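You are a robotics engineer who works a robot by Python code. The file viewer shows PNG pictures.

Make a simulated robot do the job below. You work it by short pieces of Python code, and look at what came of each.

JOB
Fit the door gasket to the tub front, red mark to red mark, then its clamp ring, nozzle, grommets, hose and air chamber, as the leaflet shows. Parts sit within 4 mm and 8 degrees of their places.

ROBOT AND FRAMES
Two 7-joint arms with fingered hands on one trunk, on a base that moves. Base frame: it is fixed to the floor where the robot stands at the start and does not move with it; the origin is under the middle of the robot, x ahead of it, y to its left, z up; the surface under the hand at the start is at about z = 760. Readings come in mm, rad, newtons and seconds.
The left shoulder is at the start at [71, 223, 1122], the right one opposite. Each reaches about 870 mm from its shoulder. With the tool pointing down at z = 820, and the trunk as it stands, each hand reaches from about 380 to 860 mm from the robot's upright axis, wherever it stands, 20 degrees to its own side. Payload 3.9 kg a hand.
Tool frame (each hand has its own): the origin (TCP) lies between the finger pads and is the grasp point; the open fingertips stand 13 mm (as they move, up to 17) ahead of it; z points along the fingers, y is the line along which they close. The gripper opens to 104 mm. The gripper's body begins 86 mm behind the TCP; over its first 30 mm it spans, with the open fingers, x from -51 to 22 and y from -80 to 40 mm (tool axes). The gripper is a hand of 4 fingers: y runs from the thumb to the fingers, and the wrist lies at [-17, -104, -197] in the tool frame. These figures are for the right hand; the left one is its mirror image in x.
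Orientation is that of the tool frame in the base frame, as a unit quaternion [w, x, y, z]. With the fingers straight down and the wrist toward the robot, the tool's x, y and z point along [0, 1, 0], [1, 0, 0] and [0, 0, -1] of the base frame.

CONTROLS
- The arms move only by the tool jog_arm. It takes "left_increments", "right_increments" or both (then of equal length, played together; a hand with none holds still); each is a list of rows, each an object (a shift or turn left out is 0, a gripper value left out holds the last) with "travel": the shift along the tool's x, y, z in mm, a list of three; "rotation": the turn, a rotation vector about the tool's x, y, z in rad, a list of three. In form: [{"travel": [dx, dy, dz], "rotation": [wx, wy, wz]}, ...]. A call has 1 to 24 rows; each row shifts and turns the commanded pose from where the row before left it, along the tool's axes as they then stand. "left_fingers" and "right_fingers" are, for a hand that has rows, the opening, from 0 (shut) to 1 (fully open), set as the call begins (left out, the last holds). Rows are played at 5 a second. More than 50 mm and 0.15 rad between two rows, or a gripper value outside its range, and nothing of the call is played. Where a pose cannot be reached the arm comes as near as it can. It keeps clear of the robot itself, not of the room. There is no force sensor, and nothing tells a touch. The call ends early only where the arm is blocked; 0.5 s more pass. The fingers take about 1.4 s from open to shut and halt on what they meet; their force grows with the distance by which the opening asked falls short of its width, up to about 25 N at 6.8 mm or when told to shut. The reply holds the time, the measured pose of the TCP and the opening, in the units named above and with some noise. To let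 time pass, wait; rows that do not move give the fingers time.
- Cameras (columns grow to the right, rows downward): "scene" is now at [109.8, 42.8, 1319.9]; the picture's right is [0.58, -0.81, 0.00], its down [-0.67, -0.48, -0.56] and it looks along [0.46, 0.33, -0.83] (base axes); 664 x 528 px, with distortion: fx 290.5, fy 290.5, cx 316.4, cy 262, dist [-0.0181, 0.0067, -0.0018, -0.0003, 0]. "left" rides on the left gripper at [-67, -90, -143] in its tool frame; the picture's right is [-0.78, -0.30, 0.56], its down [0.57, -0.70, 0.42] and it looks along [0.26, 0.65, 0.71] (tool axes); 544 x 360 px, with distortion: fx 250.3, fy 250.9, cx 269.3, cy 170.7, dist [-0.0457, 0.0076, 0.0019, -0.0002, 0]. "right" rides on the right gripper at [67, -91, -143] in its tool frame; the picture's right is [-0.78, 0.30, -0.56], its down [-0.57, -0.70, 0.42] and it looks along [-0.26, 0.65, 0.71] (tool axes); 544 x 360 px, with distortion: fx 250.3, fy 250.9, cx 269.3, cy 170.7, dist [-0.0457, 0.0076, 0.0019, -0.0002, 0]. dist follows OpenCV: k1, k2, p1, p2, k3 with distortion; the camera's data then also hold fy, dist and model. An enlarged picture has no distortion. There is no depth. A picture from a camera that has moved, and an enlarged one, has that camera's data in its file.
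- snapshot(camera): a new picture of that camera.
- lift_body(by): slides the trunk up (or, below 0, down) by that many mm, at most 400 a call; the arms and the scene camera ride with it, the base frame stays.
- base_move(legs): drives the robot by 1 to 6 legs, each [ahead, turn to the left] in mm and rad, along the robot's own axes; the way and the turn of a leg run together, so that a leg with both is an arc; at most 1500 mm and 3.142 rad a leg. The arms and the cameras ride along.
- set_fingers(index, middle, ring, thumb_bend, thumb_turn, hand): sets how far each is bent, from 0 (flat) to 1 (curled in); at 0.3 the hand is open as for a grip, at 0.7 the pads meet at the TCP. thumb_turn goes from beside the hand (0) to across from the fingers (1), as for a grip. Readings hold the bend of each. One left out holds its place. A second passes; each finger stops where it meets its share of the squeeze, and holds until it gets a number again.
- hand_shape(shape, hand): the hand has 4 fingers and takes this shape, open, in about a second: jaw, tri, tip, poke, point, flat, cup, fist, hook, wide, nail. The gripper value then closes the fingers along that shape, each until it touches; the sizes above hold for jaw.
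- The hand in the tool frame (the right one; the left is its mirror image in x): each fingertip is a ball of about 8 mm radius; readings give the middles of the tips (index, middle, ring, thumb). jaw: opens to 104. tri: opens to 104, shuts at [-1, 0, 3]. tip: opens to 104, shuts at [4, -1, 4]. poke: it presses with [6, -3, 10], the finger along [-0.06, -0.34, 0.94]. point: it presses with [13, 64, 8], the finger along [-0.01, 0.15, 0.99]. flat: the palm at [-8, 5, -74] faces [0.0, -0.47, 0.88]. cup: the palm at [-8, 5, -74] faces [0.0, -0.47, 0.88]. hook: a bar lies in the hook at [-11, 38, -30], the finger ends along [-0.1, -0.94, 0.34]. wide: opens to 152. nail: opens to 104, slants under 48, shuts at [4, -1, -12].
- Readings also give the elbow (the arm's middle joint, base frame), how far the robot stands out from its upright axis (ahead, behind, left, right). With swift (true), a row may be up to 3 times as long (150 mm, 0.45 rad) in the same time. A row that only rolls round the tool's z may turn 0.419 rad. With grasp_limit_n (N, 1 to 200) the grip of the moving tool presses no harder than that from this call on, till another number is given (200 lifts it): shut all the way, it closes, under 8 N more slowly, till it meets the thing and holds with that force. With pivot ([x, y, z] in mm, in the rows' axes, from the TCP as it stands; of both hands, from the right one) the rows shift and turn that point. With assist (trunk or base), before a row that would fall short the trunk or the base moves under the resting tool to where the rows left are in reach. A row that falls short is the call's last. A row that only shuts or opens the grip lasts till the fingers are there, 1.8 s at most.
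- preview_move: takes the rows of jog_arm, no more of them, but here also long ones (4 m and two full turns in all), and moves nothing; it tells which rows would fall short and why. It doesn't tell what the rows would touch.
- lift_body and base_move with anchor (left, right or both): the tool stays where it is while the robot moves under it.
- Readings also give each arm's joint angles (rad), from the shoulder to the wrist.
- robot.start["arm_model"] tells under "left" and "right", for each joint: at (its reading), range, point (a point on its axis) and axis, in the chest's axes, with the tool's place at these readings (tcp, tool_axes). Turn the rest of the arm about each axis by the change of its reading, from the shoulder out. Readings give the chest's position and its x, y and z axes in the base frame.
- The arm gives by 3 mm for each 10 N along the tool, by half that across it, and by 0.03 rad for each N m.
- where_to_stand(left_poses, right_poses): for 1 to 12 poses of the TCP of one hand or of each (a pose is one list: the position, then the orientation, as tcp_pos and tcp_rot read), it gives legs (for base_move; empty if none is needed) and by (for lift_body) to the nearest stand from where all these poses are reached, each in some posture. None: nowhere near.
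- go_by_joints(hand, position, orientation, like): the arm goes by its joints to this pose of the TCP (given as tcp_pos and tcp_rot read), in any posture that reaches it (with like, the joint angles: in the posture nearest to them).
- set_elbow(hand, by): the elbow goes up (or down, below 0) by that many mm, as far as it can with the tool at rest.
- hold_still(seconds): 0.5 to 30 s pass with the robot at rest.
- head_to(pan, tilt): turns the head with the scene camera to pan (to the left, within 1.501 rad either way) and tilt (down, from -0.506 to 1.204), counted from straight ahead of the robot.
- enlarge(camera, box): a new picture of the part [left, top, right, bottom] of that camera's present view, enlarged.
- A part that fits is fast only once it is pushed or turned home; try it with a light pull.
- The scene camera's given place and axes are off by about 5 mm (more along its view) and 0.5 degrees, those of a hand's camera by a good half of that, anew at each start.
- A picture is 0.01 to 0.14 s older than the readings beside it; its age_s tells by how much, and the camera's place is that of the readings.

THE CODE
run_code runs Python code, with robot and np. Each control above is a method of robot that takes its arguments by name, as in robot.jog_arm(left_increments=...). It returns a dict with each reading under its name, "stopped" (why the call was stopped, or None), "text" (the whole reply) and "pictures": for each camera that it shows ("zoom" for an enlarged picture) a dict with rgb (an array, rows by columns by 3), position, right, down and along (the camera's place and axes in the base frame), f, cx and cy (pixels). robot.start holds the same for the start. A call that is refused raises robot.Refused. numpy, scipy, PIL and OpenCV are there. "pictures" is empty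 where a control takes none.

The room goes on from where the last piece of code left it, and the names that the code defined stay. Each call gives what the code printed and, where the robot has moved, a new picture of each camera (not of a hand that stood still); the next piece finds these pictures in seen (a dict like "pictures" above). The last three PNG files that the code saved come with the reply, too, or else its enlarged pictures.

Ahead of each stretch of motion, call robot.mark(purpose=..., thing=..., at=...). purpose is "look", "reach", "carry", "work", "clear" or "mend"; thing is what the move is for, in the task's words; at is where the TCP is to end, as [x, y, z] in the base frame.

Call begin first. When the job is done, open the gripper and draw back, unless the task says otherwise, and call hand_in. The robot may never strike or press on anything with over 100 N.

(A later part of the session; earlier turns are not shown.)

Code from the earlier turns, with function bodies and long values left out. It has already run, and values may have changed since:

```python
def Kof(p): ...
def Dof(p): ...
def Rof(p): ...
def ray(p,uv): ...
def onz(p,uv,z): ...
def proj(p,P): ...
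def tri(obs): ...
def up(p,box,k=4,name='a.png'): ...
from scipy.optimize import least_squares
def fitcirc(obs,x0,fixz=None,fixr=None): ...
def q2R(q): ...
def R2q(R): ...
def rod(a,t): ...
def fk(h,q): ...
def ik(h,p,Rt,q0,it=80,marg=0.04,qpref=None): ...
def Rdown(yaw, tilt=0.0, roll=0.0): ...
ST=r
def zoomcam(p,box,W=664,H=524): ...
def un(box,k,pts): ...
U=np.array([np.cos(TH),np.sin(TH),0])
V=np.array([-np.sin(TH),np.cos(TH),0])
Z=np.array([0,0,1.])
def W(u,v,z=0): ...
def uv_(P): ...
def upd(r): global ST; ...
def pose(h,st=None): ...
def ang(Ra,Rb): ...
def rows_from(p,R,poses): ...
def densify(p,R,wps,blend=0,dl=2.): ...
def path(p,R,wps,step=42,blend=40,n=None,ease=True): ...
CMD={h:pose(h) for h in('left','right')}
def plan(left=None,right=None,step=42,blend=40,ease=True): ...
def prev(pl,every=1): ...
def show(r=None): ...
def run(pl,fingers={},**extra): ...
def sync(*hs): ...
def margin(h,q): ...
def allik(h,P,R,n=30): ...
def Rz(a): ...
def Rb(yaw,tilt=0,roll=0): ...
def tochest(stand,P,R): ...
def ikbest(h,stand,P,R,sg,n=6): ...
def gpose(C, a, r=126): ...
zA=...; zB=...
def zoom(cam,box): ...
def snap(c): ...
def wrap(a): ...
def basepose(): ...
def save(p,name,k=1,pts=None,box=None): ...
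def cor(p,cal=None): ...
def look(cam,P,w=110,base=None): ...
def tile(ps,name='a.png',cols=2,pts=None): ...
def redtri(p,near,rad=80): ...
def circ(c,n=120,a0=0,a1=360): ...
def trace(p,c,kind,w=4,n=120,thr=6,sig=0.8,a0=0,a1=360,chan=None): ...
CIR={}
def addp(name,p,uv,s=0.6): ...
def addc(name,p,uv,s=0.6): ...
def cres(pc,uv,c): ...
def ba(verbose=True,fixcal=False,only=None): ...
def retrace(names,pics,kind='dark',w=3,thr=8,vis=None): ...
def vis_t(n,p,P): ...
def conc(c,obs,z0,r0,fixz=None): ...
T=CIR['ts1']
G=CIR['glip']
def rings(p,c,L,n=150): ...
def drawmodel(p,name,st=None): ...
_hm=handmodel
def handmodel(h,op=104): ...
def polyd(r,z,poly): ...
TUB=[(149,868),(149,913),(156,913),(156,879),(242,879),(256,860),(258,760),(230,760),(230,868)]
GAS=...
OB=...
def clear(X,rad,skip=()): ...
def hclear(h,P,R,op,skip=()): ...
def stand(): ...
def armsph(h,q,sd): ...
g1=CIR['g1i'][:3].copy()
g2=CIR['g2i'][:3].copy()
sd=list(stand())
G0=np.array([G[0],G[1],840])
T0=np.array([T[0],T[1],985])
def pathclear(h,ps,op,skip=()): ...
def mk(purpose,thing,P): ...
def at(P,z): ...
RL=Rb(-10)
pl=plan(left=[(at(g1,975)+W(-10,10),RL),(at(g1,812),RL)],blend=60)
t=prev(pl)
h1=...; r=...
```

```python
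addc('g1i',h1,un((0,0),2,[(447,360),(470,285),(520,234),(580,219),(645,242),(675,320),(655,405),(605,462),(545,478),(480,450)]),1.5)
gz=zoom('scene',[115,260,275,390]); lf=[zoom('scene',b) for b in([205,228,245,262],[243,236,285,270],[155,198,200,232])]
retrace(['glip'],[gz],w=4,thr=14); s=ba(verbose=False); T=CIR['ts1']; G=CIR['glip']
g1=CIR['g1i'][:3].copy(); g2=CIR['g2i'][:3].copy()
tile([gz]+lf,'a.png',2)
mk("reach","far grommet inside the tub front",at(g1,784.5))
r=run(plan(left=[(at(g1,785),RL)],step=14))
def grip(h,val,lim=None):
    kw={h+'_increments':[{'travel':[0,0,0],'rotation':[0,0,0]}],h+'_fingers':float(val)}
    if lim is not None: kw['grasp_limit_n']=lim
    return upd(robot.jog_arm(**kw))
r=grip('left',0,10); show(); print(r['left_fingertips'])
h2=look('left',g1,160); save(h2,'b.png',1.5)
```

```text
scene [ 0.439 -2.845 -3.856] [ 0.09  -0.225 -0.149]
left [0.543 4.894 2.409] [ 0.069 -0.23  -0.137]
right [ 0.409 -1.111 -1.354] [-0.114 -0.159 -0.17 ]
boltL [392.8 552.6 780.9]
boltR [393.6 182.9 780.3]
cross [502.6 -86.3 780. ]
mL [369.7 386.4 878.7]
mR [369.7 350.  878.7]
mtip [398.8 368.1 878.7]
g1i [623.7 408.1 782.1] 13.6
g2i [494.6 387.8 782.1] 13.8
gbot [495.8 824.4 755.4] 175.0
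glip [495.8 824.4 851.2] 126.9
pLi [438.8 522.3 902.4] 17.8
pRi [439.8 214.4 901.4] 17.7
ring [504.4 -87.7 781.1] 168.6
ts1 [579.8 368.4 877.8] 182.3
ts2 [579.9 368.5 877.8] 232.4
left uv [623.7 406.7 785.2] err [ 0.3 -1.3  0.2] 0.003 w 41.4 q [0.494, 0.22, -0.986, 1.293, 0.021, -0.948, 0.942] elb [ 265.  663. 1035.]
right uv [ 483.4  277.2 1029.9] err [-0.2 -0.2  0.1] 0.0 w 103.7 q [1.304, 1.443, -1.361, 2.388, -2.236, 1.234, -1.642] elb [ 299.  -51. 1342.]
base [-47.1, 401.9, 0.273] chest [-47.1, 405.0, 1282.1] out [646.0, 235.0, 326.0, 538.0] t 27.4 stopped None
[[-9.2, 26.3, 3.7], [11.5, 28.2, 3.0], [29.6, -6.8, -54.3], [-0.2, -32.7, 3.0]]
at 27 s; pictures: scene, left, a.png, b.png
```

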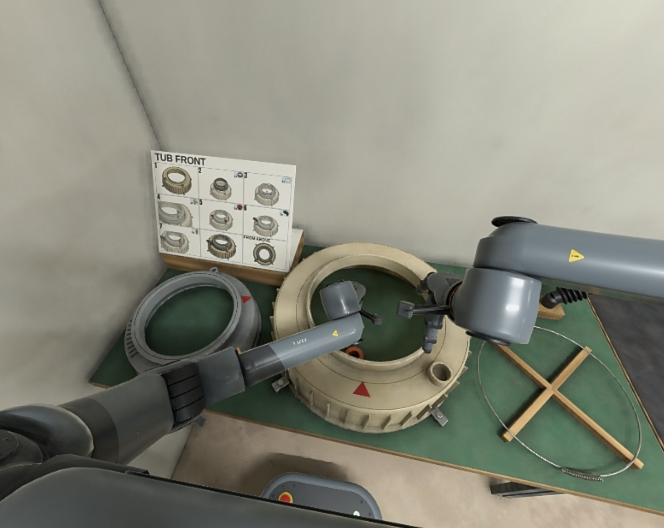

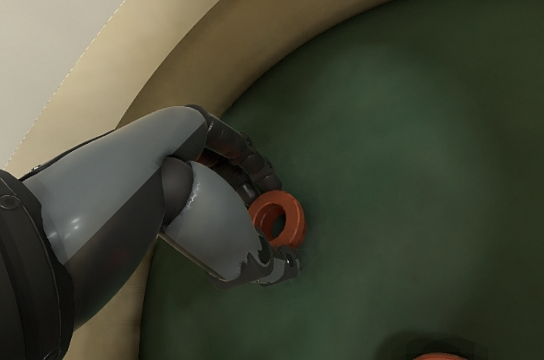

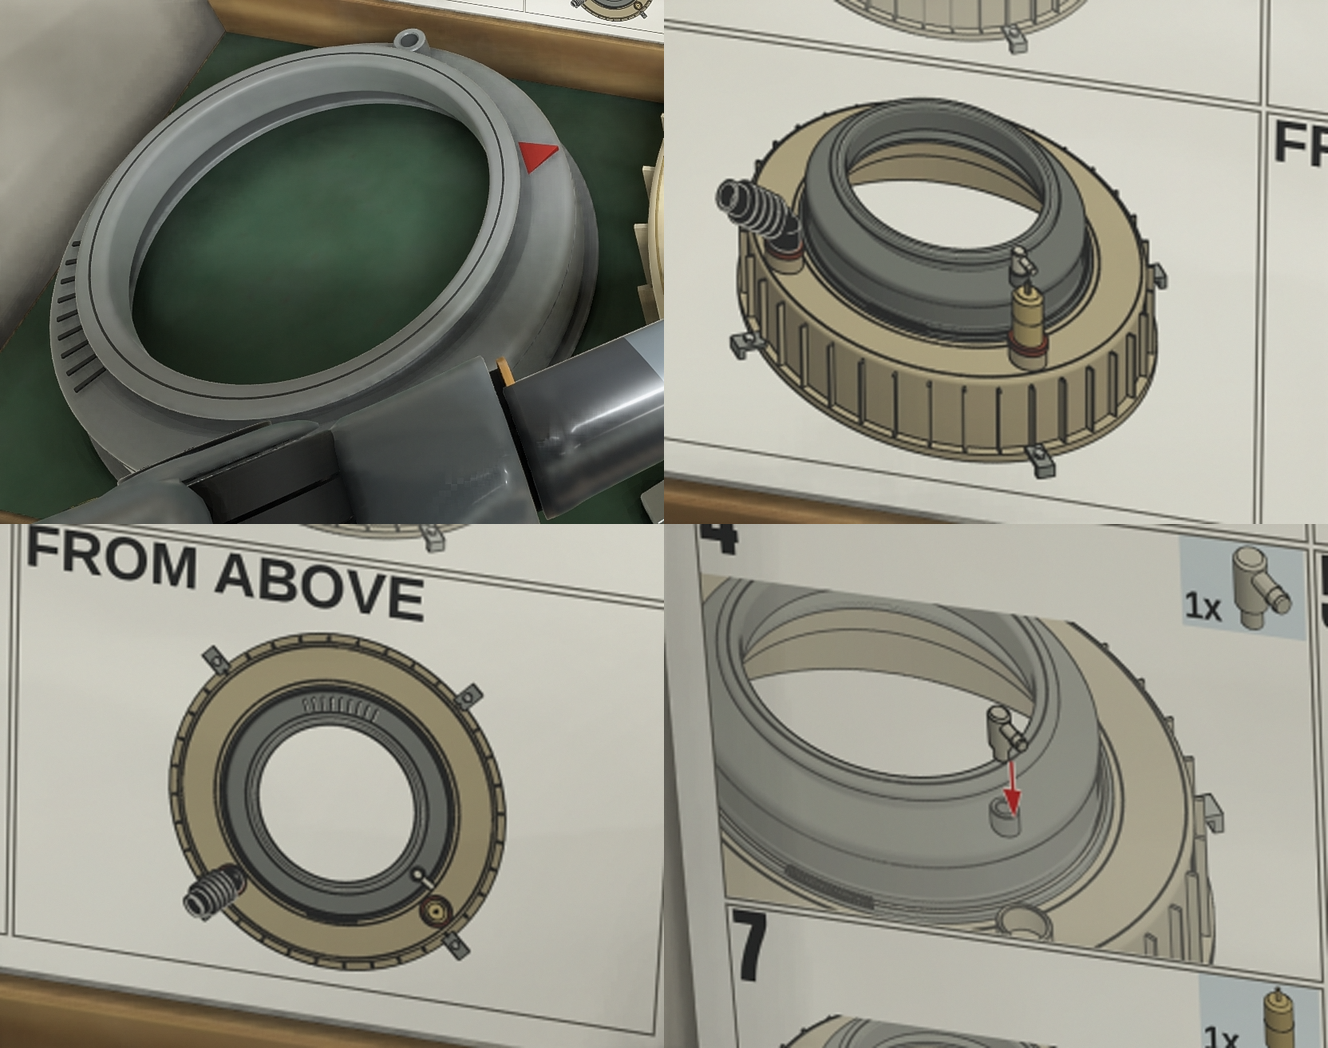

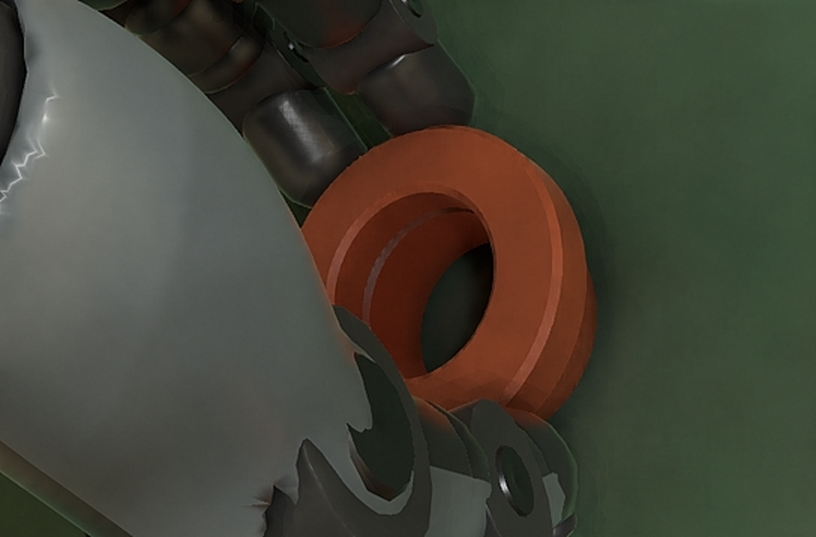

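```python
def axcirc(c,ax,r,dz=0,n=200):
    ax=ax/np.linalg.norm(ax); e1=np.cross(ax,[1,0.3,0]); e1/=np.linalg.norm(e1); e2=np.cross(ax,e1); t=np.linspace(0,2*np.pi,n,endpoint=False)
    return c+ax*dz+r*(np.outer(np.cos(t),e1)+np.outer(np.sin(t),e2))
def polydist(uv,C):
    A=C; B=np.roll(C,-1,0); D=B-A; out=[]
    for p in np.array(uv,float).reshape(-1,2):
        t=np.clip(((p-A)*D).sum(1)/(D*D).sum(1),0,1); E=p-A-t[:,None]*D; j=np.argmin((E*E).sum(1)); out.append((E[j,0]*D[j,1]-E[j,1]*D[j,0])/np.linalg.norm(D[j]))
    return np.array(out)
def fitaxis(obs,c0,ax0=Z,prior=None):
    def res(x):
        ax=ax0+np.array([x[3],x[4],0]); o=[polydist(uv,proj(cor(p),axcirc(x[:3],ax,r,dz))) for p,uv,r,dz in obs]
        if prior is not None: o.append(prior(x[:3],ax/np.linalg.norm(ax)))
        return np.concatenate(o)
    s=least_squares(res,np.r_[c0,0,0],x_scale=[1,1,1,.03,.03]); ax=ax0+np.array([s.x[3],s.x[4],0]); ax/=np.linalg.norm(ax)
    return s.x[:3],ax,np.abs(s.fun).mean().round(2)
o=[(h1,un((0,0),2,[(447,360),(470,285),(520,234),(580,219),(645,242)]),13.0,-0.8),(h1,un((0,0),2,[(432,365),(460,277),(515,223),(580,207),(650,236)]),14,0),(h1,un((0,0),2,[(755,300),(745,390),(700,480),(650,540),(740,210)]),23,0),(h1,un((0,0),2,[(368,360),(420,230),(500,152),(590,126)]),23.5,-0.5)]
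print('before',fitaxis(o,g1),g1)
o=[(h2,un((0,0),1.5,[(338,285),(365,225),(420,193),(470,203)]),13.0,-0.8),(h2,un((0,0),1.5,[(326,280),(360,215),(420,183),(475,196)]),14,0),(h2,un((0,0),1.5,[(552,240),(545,310),(505,395),(525,170)]),23,0),(h2,un((0,0),1.5,[(303,233),(350,165),(430,125)]),23.5,-0.5)]
c,ax,e=fitaxis(o,g1); print('now',c,ax,e,np.degrees(np.arccos(ax[2])))
save(h2,'a.png',1.5,np.vstack([proj(cor(h2),axcirc(g1,Z,r,dz,40)) for r,dz in((13.6,0),(23.5,0),(17.3,-24))]))
```

```text
before (array([511.396, 533.997, 792.369]), array([0.094, 0.034, 0.995]), np.float64(1.08)) [515.902 537.896 782.097]
now [513.016 537.543 785.238] [0.029 0.028 0.999] 1.48 2.31766126409871
at 27 s; pictures: a.png
```

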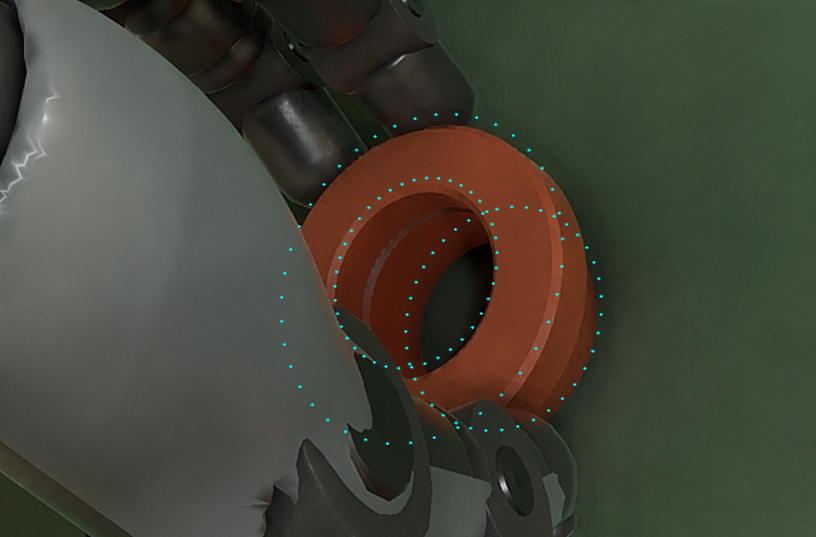

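```python
P0=CMD['left'][0]; SPL=W(347,632,785)
pl=plan(left=[(at(P0,975),RL),(at(SPL,975),RL),(at(SPL,792),RL)],blend=70)
pl['left'].append((at(SPL,785),RL))
t=prev(pl); print(len(pl['left']),t,pathclear('left',pl['left'],68))
Ps=np.array([p for p,R in pl['left']]); print('grommet clr',min(clear(Ps-Z*18,24).values()))
if t.startswith('every'):
    mk("carry","far grommet, to the bench front until its step",SPL)
    r=run(pl); show(); print(r['left_fingertips'])
    h3=look('left',SPL,200); save(h3,'a.png',1.5,np.vstack([proj(cor(h3),axcirc(at(SPL,782),Z,r_,dz,40)) for r_,dz in((13.6,0),(23.5,0),(17.3,-24))]))
```

```text
19 left hand would fall short: row 12, 13 (row 12: the arm would meet the robot's body; short by 38.0 mm and 0.0 rad; another posture of the arm reaches the last pose; with assist the robot looks for a place from which the rows are in reach)
left fingertips at the last pose, as now bent (base frame): [[223.0, 686.0, 782.0], [224.0, 706.0, 783.0], [188.0, 723.0, 840.0], [164.0, 691.0, 783.0]] 11.6
grommet clr 20.834676225165538
at 27 s; pictures: scene
```

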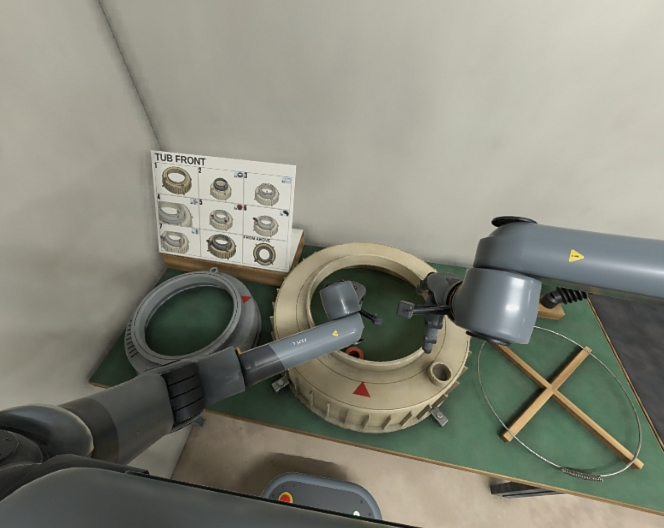

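```python
RL2=Rb(-35)
pl=plan(left=[(at(P0,965),RL),(W(455,560,968),Rb(-28)),(W(375,622,915),RL2),(at(SPL,850),RL2),(at(SPL,792),RL2)],blend=50)
pl['left'].append((at(SPL,785),RL2))
t=prev(pl); print(len(pl['left']),t,pathclear('left',pl['left'],60))
Ps=densify(*CMD['left'],pl['left'])[0]; gc=min(clear(Ps-Z*12,27).values()); print('grommet clr',gc)
if t.startswith('every') and gc>8:
    mk("carry","far grommet, to the bench front until its step",SPL)
    r=run(pl); show(); print(r['left_fingertips'])
    h3=look('left',SPL,200); save(h3,'a.png',1.5,np.vstack([proj(cor(h3),axcirc(at(SPL,782),Z,r_,dz,40)) for r_,dz in((13.6,0),(23.5,0),(17.3,-24))]))
```

```text
17 every row is in reach
left fingertips at the last pose, as now bent (base frame): [[217.0, 675.0, 782.0], [226.0, 693.0, 783.0], [201.0, 723.0, 840.0], [167.0, 705.0, 783.0]] 17.7
grommet clr 14.892829910725709
left uv [345.9 629.5 785.8] err [-0.5 -2.7  0.8] 0.003 w 38.0 q [0.675, 1.442, -1.915, 2.047, -0.869, -0.396, 1.99] elb [ 186.  908. 1243.]
right uv [ 483.4  277.4 1030. ] err [-0.3  0.   0.2] 0.003 w 103.7 q [1.307, 1.445, -1.36, 2.389, -2.229, 1.236, -1.646] elb [ 300.  -53. 1342.]
base [-47.2, 401.9, 0.273] chest [-47.1, 405.1, 1280.3] out [508.0, 235.0, 572.0, 537.0] t 32.4 stopped None
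[[-8.6, 25.6, 3.5], [11.6, 25.6, 4.0], [29.9, -4.0, -62.7], [-0.2, -29.3, 3.0]]
at 32 s; pictures: scene, left, a.png
```

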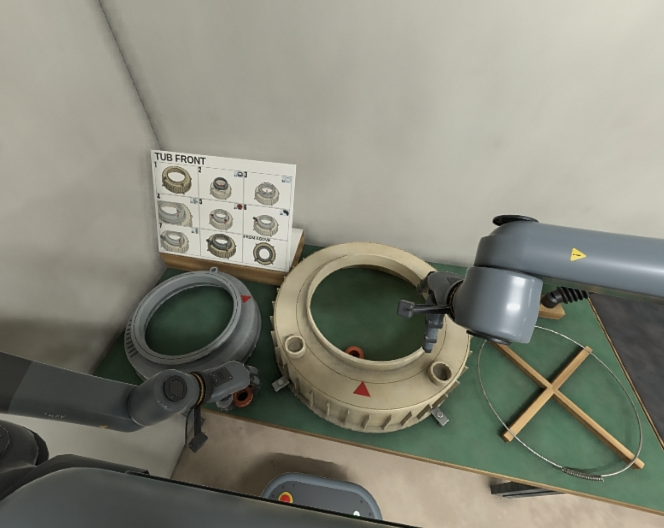

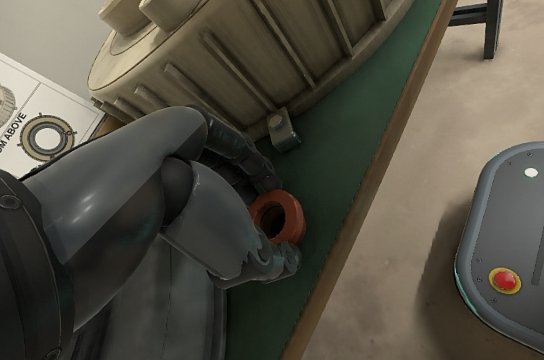

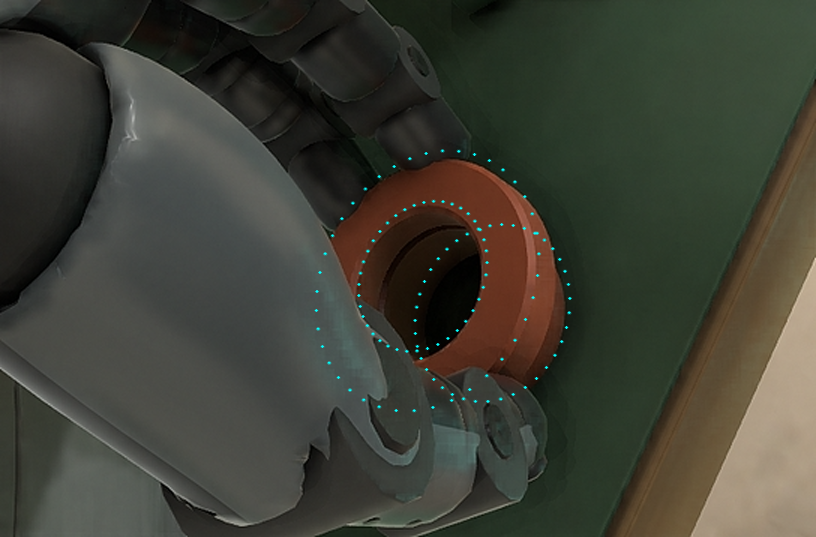

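```python
RR=Rb(-122,0,-10)
wR=[(W(530,365,965),Rb(-100,0,-8)),(W(530,378,885),RR),(at(g2,830)+W(12,-3),RR),(at(g2,808)+W(3,-1),RR)]
pl=plan(left=[(at(SPL,860),RL2),(W(375,625,930),RL2)],right=wR,blend=50)
t=prev(pl); print(len(pl['right']),t,pathclear('right',pl['right'],68),pathclear('left',pl['left'],66))
if t.startswith('every'):
    mk("clear","far grommet",W(375,625,930))
    r=grip('left',0.64)
    pL=plan(left=[(at(SPL,860),RL2),(W(375,625,930),RL2)])['left']
    pl['left']=pL+[pL[-1]]*(len(pl['right'])-len(pL))
    mk("reach","near grommet inside the tub front (out before the gasket shuts it in)",at(g2,785))
    r=run(pl,{'right':0.66}); show(); print(r['right_fingertips'])
    h4=look('right',g2,140)
    save(h4,'a.png',2,proj(cor(h4),circ(CIR['g2i'],30)))
    h5=look('left',at(SPL,782),90); save(h5,'b.png',1.5)
```

```text
19 every row is in reach
left fingertips at the last pose, as now bent (base frame): [[245.0, 675.0, 927.0], [254.0, 693.0, 927.0], [232.0, 722.0, 994.0], [197.0, 704.0, 928.0]]
right fingertips at the last pose, as now bent (base frame): [[390.0, 428.0, 803.0], [368.0, 434.0, 806.0], [382.0, 501.0, 867.0], [418.0, 544.0, 807.0]] 7.9 29.7
left uv [374.2 621.9 933.7] err [-0.1 -3.2  3.7] 0.004 w 66.8 q [1.229, 1.812, -2.251, 2.517, -0.241, -0.372, 1.412] elb [ 138.  914. 1352.]
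right uv [494.2 383.5 806.3] err [-2.6 -3.9 -1.7] 0.007 w 70.0 q [1.244, 0.248, -1.777, 0.85, -1.421, 1.642, -0.178] elb [ 416.  217. 1186.]
base [-47.1, 401.9, 0.273] chest [-47.0, 404.5, 1280.5] out [622.0, 235.0, 577.0, 292.0] t 38.1 stopped None
[[11.2, 42.2, 4.2], [-11.4, 41.7, 4.3], [-29.5, -7.2, -53.9], [0.3, -42.6, 3.3]]
at 38 s; pictures: scene, right, left, a.png, b.png
```

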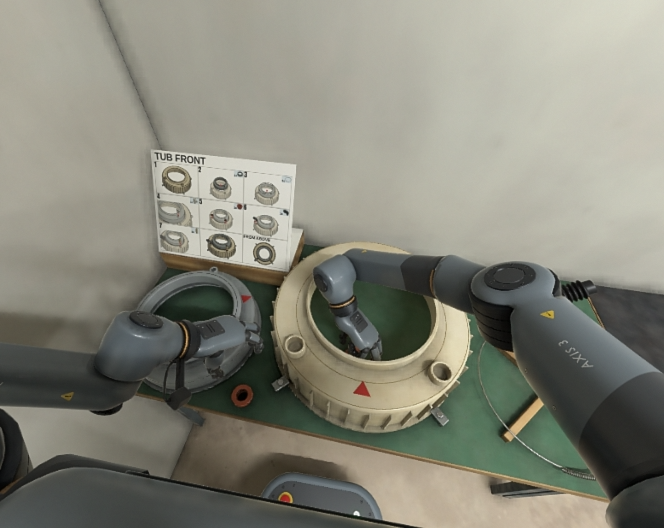

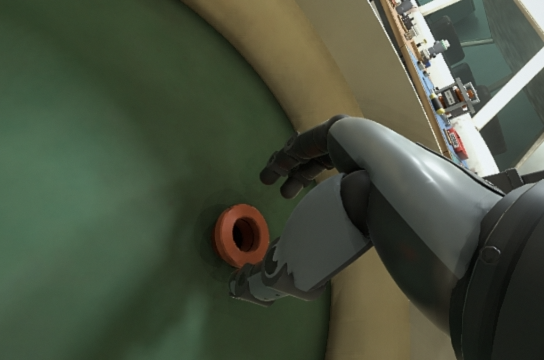

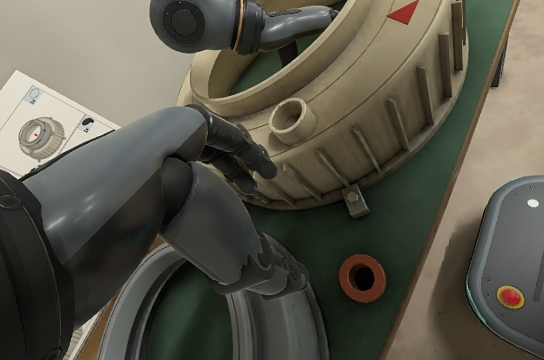

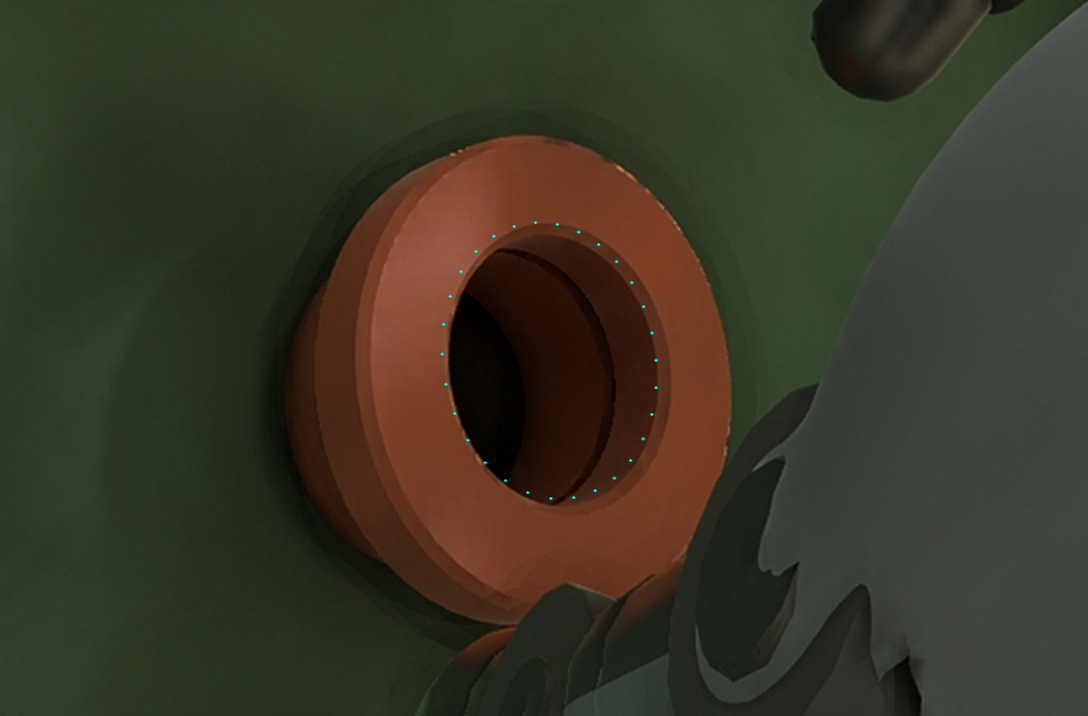

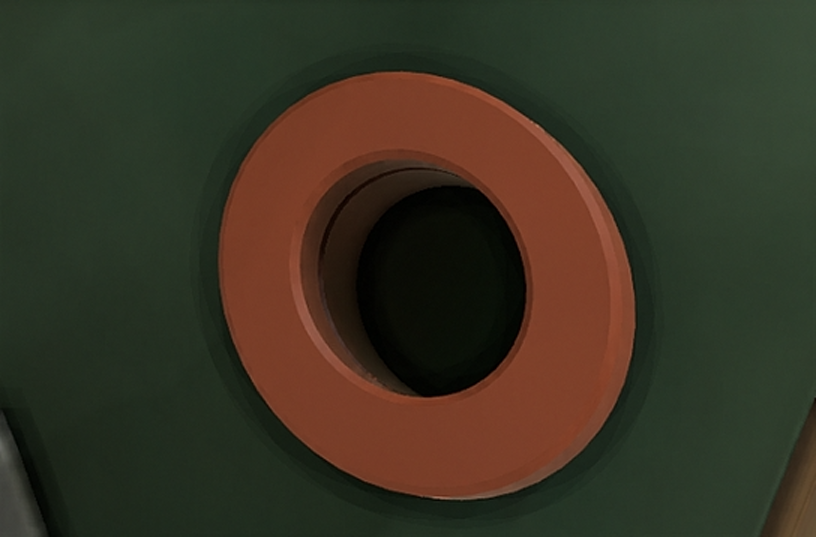

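```python
addc('g2i',h4,un((0,0),2,[(449,350),(462,285),(500,243),(545,229),(600,252),(648,312),(664,385),(648,460),(605,503),(553,506),(495,470)]),1.5)
s=ba(verbose=False); T=CIR['ts1']; G=CIR['glip']; g2=CIR['g2i'][:3].copy()
sync('right'); tgt=at(g2,782.5)+RR[:,1]*1.5*np.array([1,1,0])+RR[:,0]*0.3
print('clear',hclear('right',tgt,RR,68))
mk("reach","near grommet inside the tub front",tgt)
r=run(plan(right=[(tgt,RR)],step=14)); show()
r=grip('right',0,10); show(); print(r['right_fingertips'])
h6=look('right',g2,160); save(h6,'a.png',1.5,np.vstack([proj(cor(h6),axcirc(g2,Z,r_,dz,40)) for r_,dz in((13.6,0),(23.5,0),(17.3,-24))]))
```

```text
scene [-0.209 -3.012 -3.482] [ 0.104 -0.247 -0.153]
left [0.358 5.43  2.821] [ 0.059 -0.245 -0.156]
right [-0.466 -1.44  -1.131] [-0.098 -0.189 -0.157]
boltL [393.  553.1 780.5]
boltR [393.6 183.3 779.8]
cross [502.8 -85.9 779.7]
mL [369.8 387.  878.4]
mR [369.8 350.6 878.4]
mtip [398.9 368.7 878.4]
g1i [623.6 408.5 782. ] 13.6
g2i [494.6 388.3 782.1] 13.8
gbot [496.  824.8 755. ] 175.0
glip [496.  824.7 850.9] 126.9
pLi [438.9 522.8 902. ] 17.8
pRi [439.8 214.9 901. ] 17.7
ring [504.6 -87.3 780.8] 168.5
ts1 [579.9 368.9 877.4] 182.2
ts2 [580.  368.9 877.4] 232.4
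clear 15.817936902335816
left uv [374.2 621.9 933.7] err [-0.1 -3.2  3.7] 0.004 w 66.8 q [1.229, 1.812, -2.251, 2.517, -0.239, -0.372, 1.412] elb [ 138.  914. 1352.]
right uv [496.7 389.2 785.9] err [2.  2.9 3.5] 0.004 w 70.0 q [1.206, 0.175, -1.792, 0.724, -1.431, 1.627, -0.229] elb [ 405.  233. 1170.]
base [-47.1, 401.9, 0.273] chest [-47.1, 404.6, 1280.5] out [622.0, 235.0, 577.0, 287.0] t 39.1 stopped None
left uv [374.2 622.  933.6] err [-0.1 -3.1  3.6] 0.004 w 66.8 q [1.229, 1.812, -2.251, 2.517, -0.239, -0.372, 1.412] elb [ 138.  914. 1352.]
right uv [496.  388.3 785.1] err [1.5 1.8 2.7] 0.004 w 40.2 q [1.206, 0.182, -1.789, 0.731, -1.429, 1.623, -0.227] elb [ 405.  233. 1174.]
base [-47.1, 401.9, 0.273] chest [-47.0, 404.7, 1280.5] out [623.0, 235.0, 577.0, 287.0] t 40.8 stopped None
[[8.5, 27.3, 3.9], [-11.3, 26.8, 4.0], [-29.5, -6.5, -56.0], [0.4, -31.2, 3.2]]
at 41 s; pictures: scene, right, a.png
```

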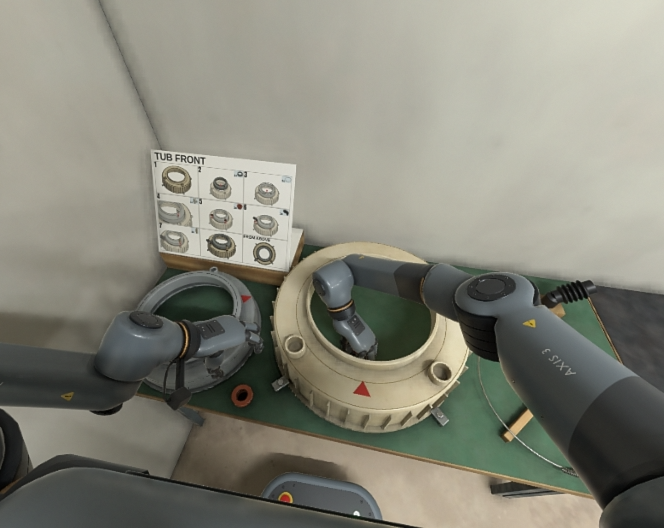

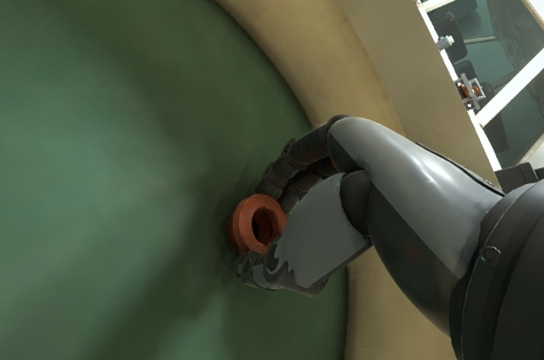

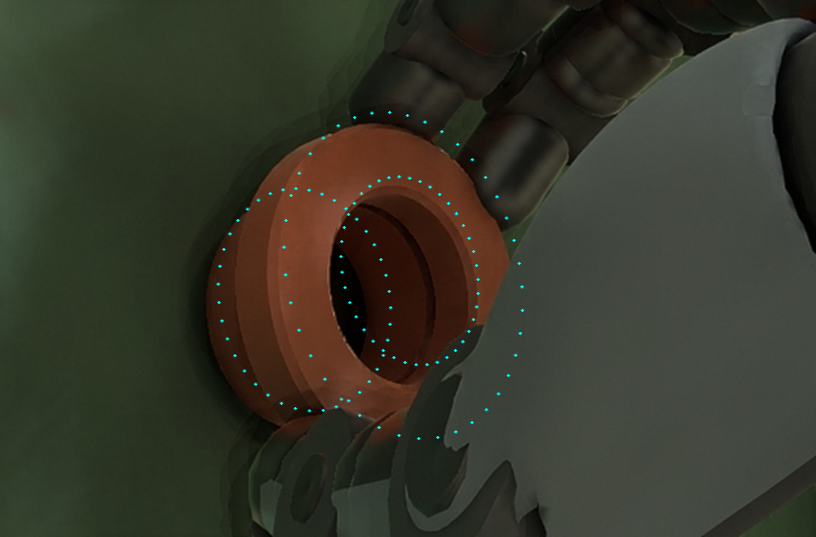

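```python
CMD['right']=(CMD['right'][0]+np.array([2.0,2.8,2.3]),CMD['right'][1])
lz=zoom('scene',[140,140,320,290]); gz2=zoom('scene',[195,258,265,318])
tile([lz,gz2],'a.png')
s5=snap('scene')
for n,a,b in(('TL',(240,39),(151,150)),('TR',(557,194),(296,165)),('BL',(116,300),(160,252)),('BR',(363,497),(289,272))):
    X,e=tri([(cor(zA),a),(cor(s5),b)]); print(n,uv_(X).round(),e)
for p in (gz,gz2,zB):
    t=redtri(p,proj(cor(p),[410,820,820]))
    for z in(816,820,):
        d=np.array([uv_(x) for x in onz(cor(p),t,z)])-uv_(G[:3]); print(z,np.degrees(np.arctan2(d[:,1],d[:,0])).round(1),np.hypot(d[:,0],d[:,1]).round(1))
```

```text
TL [ 833. 1022. 1092.] [0.2, 0.2]
TR [ 839.  609. 1091.] [1.1, 1.1]
BL [ 683. 1019.  835.] [0.1, 0.1]
BR [671. 599. 857.] [2.4, 2.4]
816 [-47.  -58.8 -53.8] [140.  139.1 166. ]
820 [-48.2 -60.  -54.8] [139.6 139.3 165.9]
816 [-59.1 -53.9 -46.9] [138.9 166.4 139.9]
820 [-60.3 -54.9 -48.2] [139.1 166.3 139.5]
816 [-45.8 -57.8 -53.3] [137.6 135.9 165.9]
820 [-47.7 -59.6 -54.8] [138.5 137.6 167.2]
at 41 s; pictures: a.png
```

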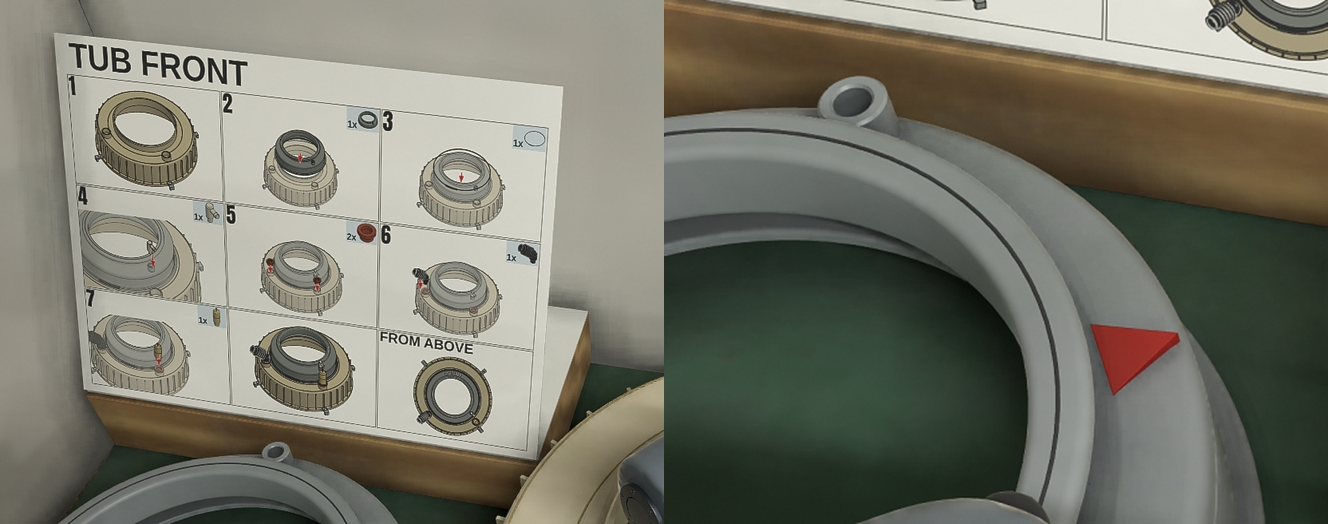

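```python
_cl=clear
def clear(X,rad,skip=()):
    out=_cl(X,rad,skip); u=X@U; v=X@V
    d=polyd(u,X[:,2],[(683,760),(683,835),(835,1092),(880,1092),(880,760)]); dv=np.maximum(605-v,0)
    out['leaf']=(np.where(d>0,np.hypot(d,dv),np.where(dv>0,dv,d))-rad).min(); return out
OB['gasket']=(G[:2].copy(),[(r_,z+758) for r_,z in GAS]); OB['tub']=(T[:2].copy(),TUB)
SPR=W(350,112,785); RR2=Rb(-35,0,-10)
wR=[(at(g2,805)+W(3,-1),RR),(at(g2,835)+W(14,-3),RR),(W(530,378,885),RR),(W(525,365,965),Rb(-112,0,-10)),(W(430,190,968),Rb(-60,0,-10)),(W(362,122,905),RR2),(at(SPR,850),RR2),(at(SPR,792),RR2)]
pl=plan(right=wR,blend=45); pl['right'].append((at(SPR,784.5),RR2))
p0=CMD['right'][0]; pl['right'].insert(0,(p0+Z*7,RR))
t=prev(pl); print(len(pl['right']),t,pathclear('right',pl['right'],50))
Ps=densify(*CMD['right'],pl['right'])[0]; gc=min(clear(Ps-Z*12,27).values()); print('grommet clr',gc)
if t.startswith('every') and gc>8:
    mk("carry","near grommet, to the bench front until its step",SPR)
    r=run(pl); show(); print(r['right_fingertips'])
    h7=look('right',SPR,200); save(h7,'a.png',1.5,np.vstack([proj(cor(h7),axcirc(at(SPR,782),Z,r_,dz,40)) for r_,dz in((13.6,0),(23.5,0),(17.3,-24))]))
```

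```text
20 every row is in reach
right fingertips at the last pose, as now bent (base frame): [[345.0, 185.0, 777.0], [337.0, 167.0, 781.0], [303.0, 172.0, 843.0], [288.0, 199.0, 780.0]] 13.0
grommet clr 14.687120238396503
left uv [374.2 621.9 933.8] err [-0.1 -3.2  3.8] 0.004 w 66.8 q [1.227, 1.81, -2.25, 2.515, -0.244, -0.372, 1.415] elb [ 141.  912. 1349.]
right uv [350.1 113.  784.5] err [-0.1  1.   0. ] 0.006 w 38.3 q [1.223, 1.061, -2.234, 2.161, -2.752, 1.363, -0.621] elb [ 359.   -2. 1257.]
base [-47.1, 401.9, 0.273] chest [-46.6, 405.2, 1281.7] out [409.0, 235.0, 577.0, 501.0] t 45.1 stopped None
[[9.9, 24.9, 4.8], [-11.0, 25.1, 2.6], [-29.6, -5.5, -64.3], [0.4, -31.2, 3.2]]
at 45 s; pictures: scene, right, a.png
```

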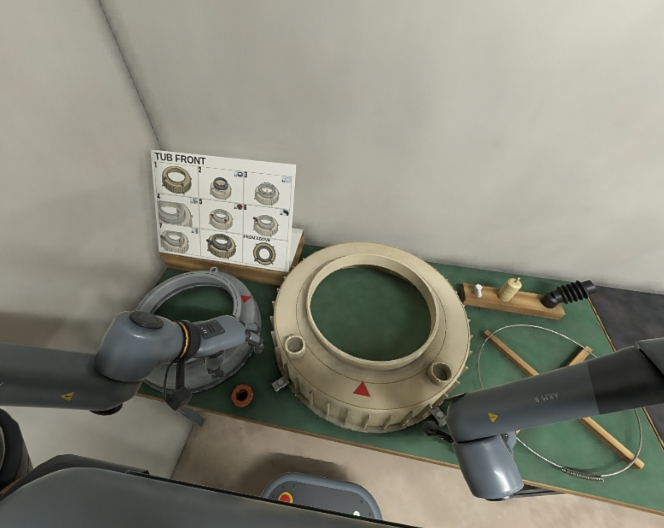

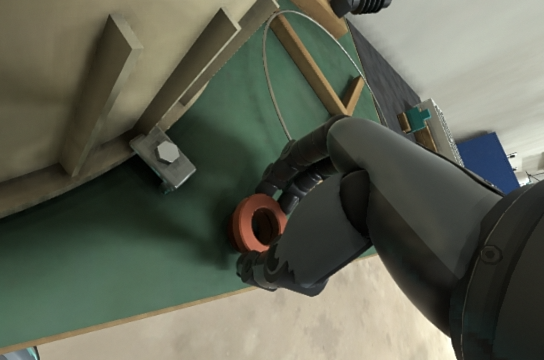

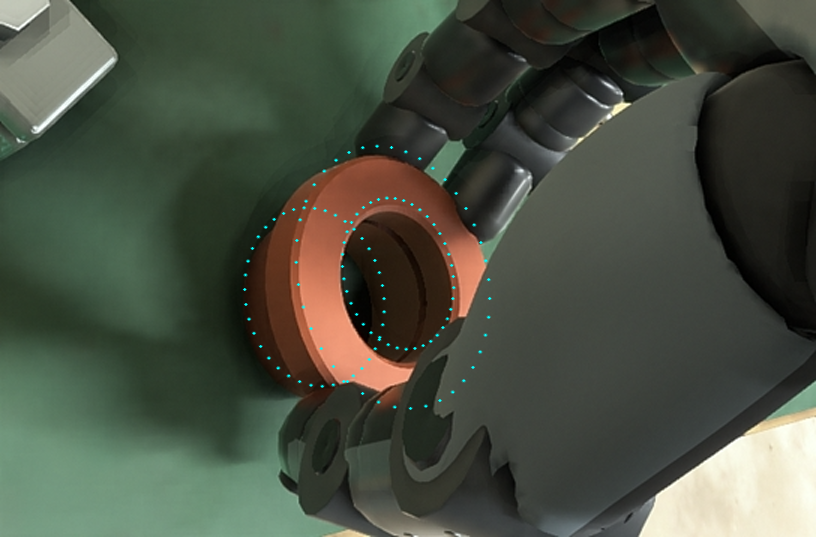

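```python
def restand(sdA,sdB,P,R):   # pose that is, relative to stand B, what (P,R) is relative to stand A
    Pc,Rc=tochest(sdA,P,R); C=Rz(sdB[2]+13); return C@Pc+W(sdB[0],sdB[1],sdB[3]),C@Rc
def gpose(C,a,r=127.5):
    d=W(np.cos(np.radians(a)),np.sin(np.radians(a)))
    return {'left':(C+r*d,Rb(a-180)),'right':(C-r*d,Rb(a-180))}
cur=stand(); print(cur)
def emu(seq):
    pl={h:[restand(sd,cur,*g[h]) for sd,g in seq] for h in('left','right')}
    pl['right']=[(at(SPR,960),Rb(-35))]+pl['right']; pl['left']=[CMD['left']]+pl['left']
    return prev(pl).split('\nleft fingertips')[0]
for a in (205,):
  for hA in(48,58):
    for hB in(10,-5,-20):
        A=(cur[0],cur[1],hA,cur[3]); Bs=(cur[0],cur[1],hB,cur[3])
        Gh=at(G,1012)+W(-25,-20); Cc=restand(A,Bs,Gh,np.eye(3))[0]; a1_=a-(hA-hB); a2_=a-127
        seq=[(A,gpose(at(G,975)+W(-30,-25),a)),(A,gpose(at(G,836),a)),(A,gpose(Gh,a))]
        for t in(.25,.5,.75,1): seq.append((Bs,gpose(Cc*(1-t)+at(T,1012)*t,a1_*(1-t)+a2_*t)))
        seq.append((Bs,gpose(at(T,955),a2_)))
        print(a,hA,hB,uv_(Cc).round(),emu(seq))
```

```text
(np.float64(44.51499868941476), np.float64(402.1945236967821), np.float64(2.641747807071475), 1281.7)
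205 48 10 [ 628.  457. 1012.] right hand would fall short: row 1, 2 (row 1: joint 3, 4 at its end (1 is at the shoulder); short by 61.0 mm and 0.052 rad; another posture of the arm reaches the last pose; with assist the robot looks for a place from which the rows are in reach)
205 48 -5 [ 623.  304. 1012.] right hand would fall short: row 1, 2 (row 1: joint 3, 4 at its end (1 is at the shoulder); short by 61.0 mm and 0.052 rad; another posture of the arm reaches the last pose; with assist the robot looks for a place from which the rows are in reach)
205 48 -20 [ 577.  158. 1012.] right hand would fall short: row 1, 2 (row 1: joint 3, 4 at its end (1 is at the shoulder); short by 61.0 mm and 0.052 rad; another posture of the arm reaches the last pose; with assist the robot looks for a place from which the rows are in reach)
205 58 10 [ 629.  355. 1012.] right hand would fall short: row 1, 2 (row 1: joint 3, 4 at its end (1 is at the shoulder); short by 61.0 mm and 0.052 rad; another posture of the arm reaches the last pose; with assist the robot looks for a place from which the rows are in reach)
205 58 -5 [ 597.  205. 1012.] right hand would fall short: row 1, 2 (row 1: joint 3, 4 at its end (1 is at the shoulder); short by 61.0 mm and 0.052 rad; another posture of the arm reaches the last pose; with assist the robot looks for a place from which the rows are in reach)
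205 58 -20 [ 527.   69. 1012.] right hand would fall short: row 1, 2 (row 1: joint 3, 4 at its end (1 is at the shoulder); short by 61.0 mm and 0.052 rad; another posture of the arm reaches the last pose; with assist the robot looks for a place from which the rows are in reach)
at 45 s; pictures: scene
```

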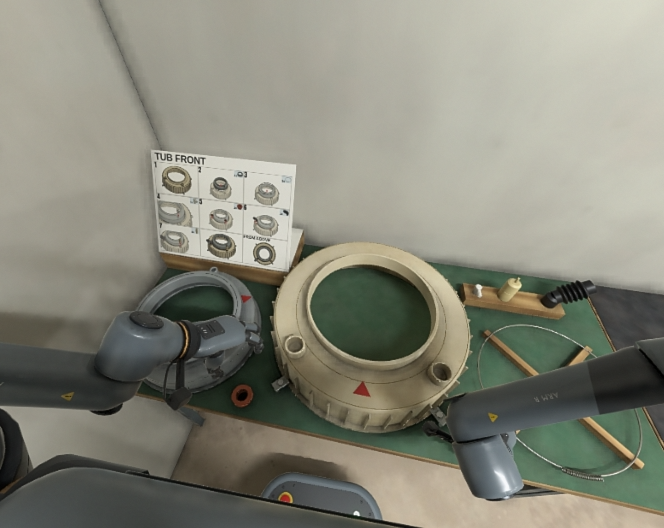

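```python
def emu(seq):
    pl={h:[restand(sd,cur,*g[h]) for sd,g in seq] for h in('left','right')}
    pl['right']=[(at(SPR,830),RR2),(W(430,105,900),Rb(-35))]+pl['right']; pl['left']=[(W(420,600,975),Rb(-35)),(W(470,520,975),Rb(-35))]+pl['left']
    return prev(pl).split('\nleft fingertips')[0]
a=205
for hA,hB in((50,2),(50,-8),(55,5)):
    A=(cur[0],cur[1],hA,cur[3]); Bs=(cur[0],cur[1],hB,cur[3])
    Gh=at(G,1012)+W(-30,-25); Cc=restand(A,Bs,Gh,np.eye(3))[0]; a1_=a-(hA-hB); a2_=a-127
    seq=[(A,gpose(at(G,975)+W(-30,-25),a)),(A,gpose(at(G,836),a)),(A,gpose(Gh,a))]
    for t in(.25,.5,.75,1): seq.append((Bs,gpose(Cc*(1-t)+at(T,1012)*t,a1_*(1-t)+a2_*t)))
    seq.append((Bs,gpose(at(T,955),a2_)))
    print(a,hA,hB,uv_(Cc).round(),emu(seq))
    g=seq[0][1]
    for h in g:
        print(h,'sweep clr',[round(hclear(h,*restand(A,(cur[0],cur[1],hd,cur[3]),*g[h]),60)) for hd in np.linspace(cur[2],hA,7)],'pick',round(hclear(h,*seq[1][1][h],52,skip=('gasket',))), uv_(restand(A,cur,*g[h])[0]).round())
    # gasket sweep against the leaflet
    print('gasket sweep',[round(min(clear(circ([*restand(A,(cur[0],cur[1],hd,cur[3]),Gh,np.eye(3))[0][:2],934,175],60),0,skip=('gasket',)).values())) for hd in np.linspace(hA,hB,7)])
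```

```text
205 50 2 [ 622.  355. 1012.] left hand would fall short: row 1 (row 1: joint 3, 4 at its end (1 is at the shoulder); short by 35.0 mm and 0.0 rad; another posture of the arm reaches the last pose; with assist the robot looks for a place from which the rows are in reach)
left sweep clr [57, 52, 51, 78, 99, 112, 112] pick 165 [505. 410. 975.]
right sweep clr [54, 53, 59, -1, 24, 60, 106] pick 15 [740. 313. 975.]
gasket sweep [45, 42, 6, -21, -12, 21, 21]
205 50 -8 [ 605.  255. 1012.] left hand would fall short: row 1, 8 (row 1: joint 3, 4 at its end (1 is at the shoulder); short by 35.0 mm and 0.0 rad; another posture of the arm reaches the last pose; with assist the robot looks for a place from which the rows are in reach)
left sweep clr [57, 52, 51, 78, 99, 112, 112] pick 165 [505. 410. 975.]
right sweep clr [54, 53, 59, -1, 24, 60, 106] pick 15 [740. 313. 975.]
gasket sweep [45, 34, -6, -22, 20, 21, 21]
205 55 5 [ 620.  335. 1012.] left hand would fall short: row 1 (row 1: joint 3, 4 at its end (1 is at the shoulder); short by 35.0 mm and 0.0 rad; another posture of the arm reaches the last pose; with assist the robot looks for a place from which the rows are in reach)
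left sweep clr [63, 53, 51, 69, 93, 112, 112] pick 165 [503. 370. 975.]
right sweep clr [52, 55, 52, 15, 17, 55, 106] pick 15 [730. 253. 975.]
gasket sweep [45, 41, 4, -21, -5, 21, 21]
at 45 s; pictures: scene
```

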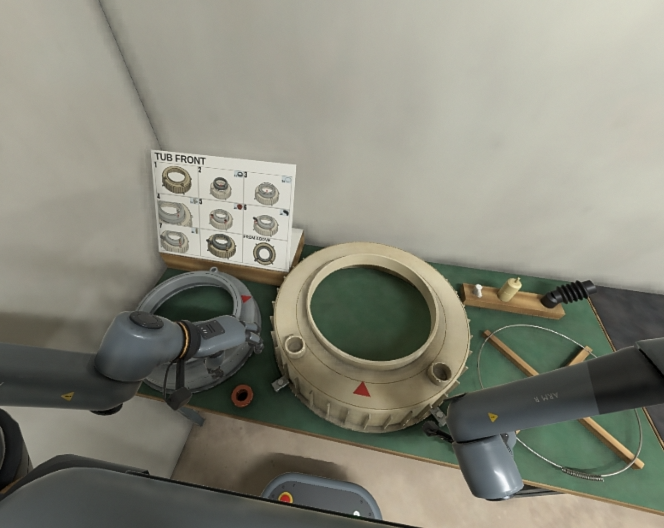

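```python
a=205; hA,hB=52,3
A=(cur[0],cur[1],hA,cur[3]); Bs=(cur[0],cur[1],hB,cur[3])
Gh=at(G,1018)+W(-65,-58); Cc=restand(A,Bs,Gh,np.eye(3))[0]; a1_=a-(hA-hB); a2_=a-127
seq=[(A,gpose(at(G,985)+W(-60,-50),a)),(A,gpose(at(G,836),a)),(A,gpose(Gh,a))]
for t in(.25,.5,.75,1): seq.append((Bs,gpose(Cc*(1-t)+at(T,1018)*t,a1_*(1-t)+a2_*t)))
seq.append((Bs,gpose(at(T,955),a2_)))
w0={'right':[(at(SPR,825),RR2),(W(410,108,900),Rb(-35,0,-4)),(W(520,150,985),Rb(-30))],'left':[(W(445,610,948),Rb(-33)),(W(485,510,980),Rb(-28))]}
pl={h:w0[h]+([] if h=='right' else [w0[h][-1]])+[restand(sd,cur,*g[h]) for sd,g in seq] for h in w0}
t0=prev(pl).split('\nleft fingertips')[0]; print(uv_(Cc).round(),t0)
g=seq[0][1]
for h in g: print(h,'sweep clr',[round(hclear(h,*restand(A,(cur[0],cur[1],hd,cur[3]),*g[h]),60)) for hd in np.linspace(cur[2],hA,9)], uv_(restand(A,cur,*g[h])[0]).round())
print('gasket sweep',[round(min(clear(circ([*restand(A,(cur[0],cur[1],hd,cur[3]),Gh,np.eye(3))[0][:2],940,175],60),0,skip=('gasket',)).values())) for hd in np.linspace(hA,hB,9)])
pl=plan(**{h:w0[h]+[restand(A,cur,*g[h])] for h in w0},blend=50)
t=prev(pl); print(len(pl['left']),t,pathclear('right',pl['right'],66),pathclear('left',pl['left'],66))
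if t.startswith('every') and t0.startswith('every'):
    mk("clear","near grommet",at(SPR,825)); r=grip('right',0.64)
    mk("reach","door gasket",gpose(at(G,836),a)['right'][0])
    r=run(pl); show()
    h8=look('scene',at(SPR,782),100); save(h8,'a.png')
```

```text
[ 573.  350. 1018.] every row is in reach
left sweep clr [62, 65, 61, 65, 76, 94, 123, 123, 127] [466. 400. 985.]
right sweep clr [64, 61, 61, 63, 36, 50, 73, 102, 124] [698. 295. 985.]
gasket sweep [61, 38, 27, 27, 22, 25, 27, 27, 27]
13 every row is in reach
left fingertips at the last pose, as now bent (base frame): [[403.0, 476.0, 982.0], [407.0, 497.0, 982.0], [364.0, 525.0, 1040.0], [324.0, 503.0, 983.0]]
right fingertips at the last pose, as now bent (base frame): [[643.0, 447.0, 980.0], [638.0, 428.0, 981.0], [605.0, 415.0, 1048.0], [585.0, 450.0, 981.0]] 41.0 43.3
left uv [467.5 396.7 985.8] err [ 2.3 -3.2  0.8] 0.003 w 66.8 q [1.566, 0.888, -1.929, 2.356, 0.468, -1.023, 1.763] elb [ 374.  774. 1328.]
right uv [699.8 293.3 985.4] err [ 1.9 -1.5  0.4] 0.006 w 67.9 q [1.682, 0.845, -1.88, 1.428, -1.946, 1.023, -1.525] elb [ 410.   94. 1356.]
base [-47.1, 401.9, 0.273] chest [-46.5, 405.0, 1281.8] out [711.0, 235.0, 427.0, 411.0] t 49.6 stopped None
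at 50 s; pictures: scene, right, left, a.png
```

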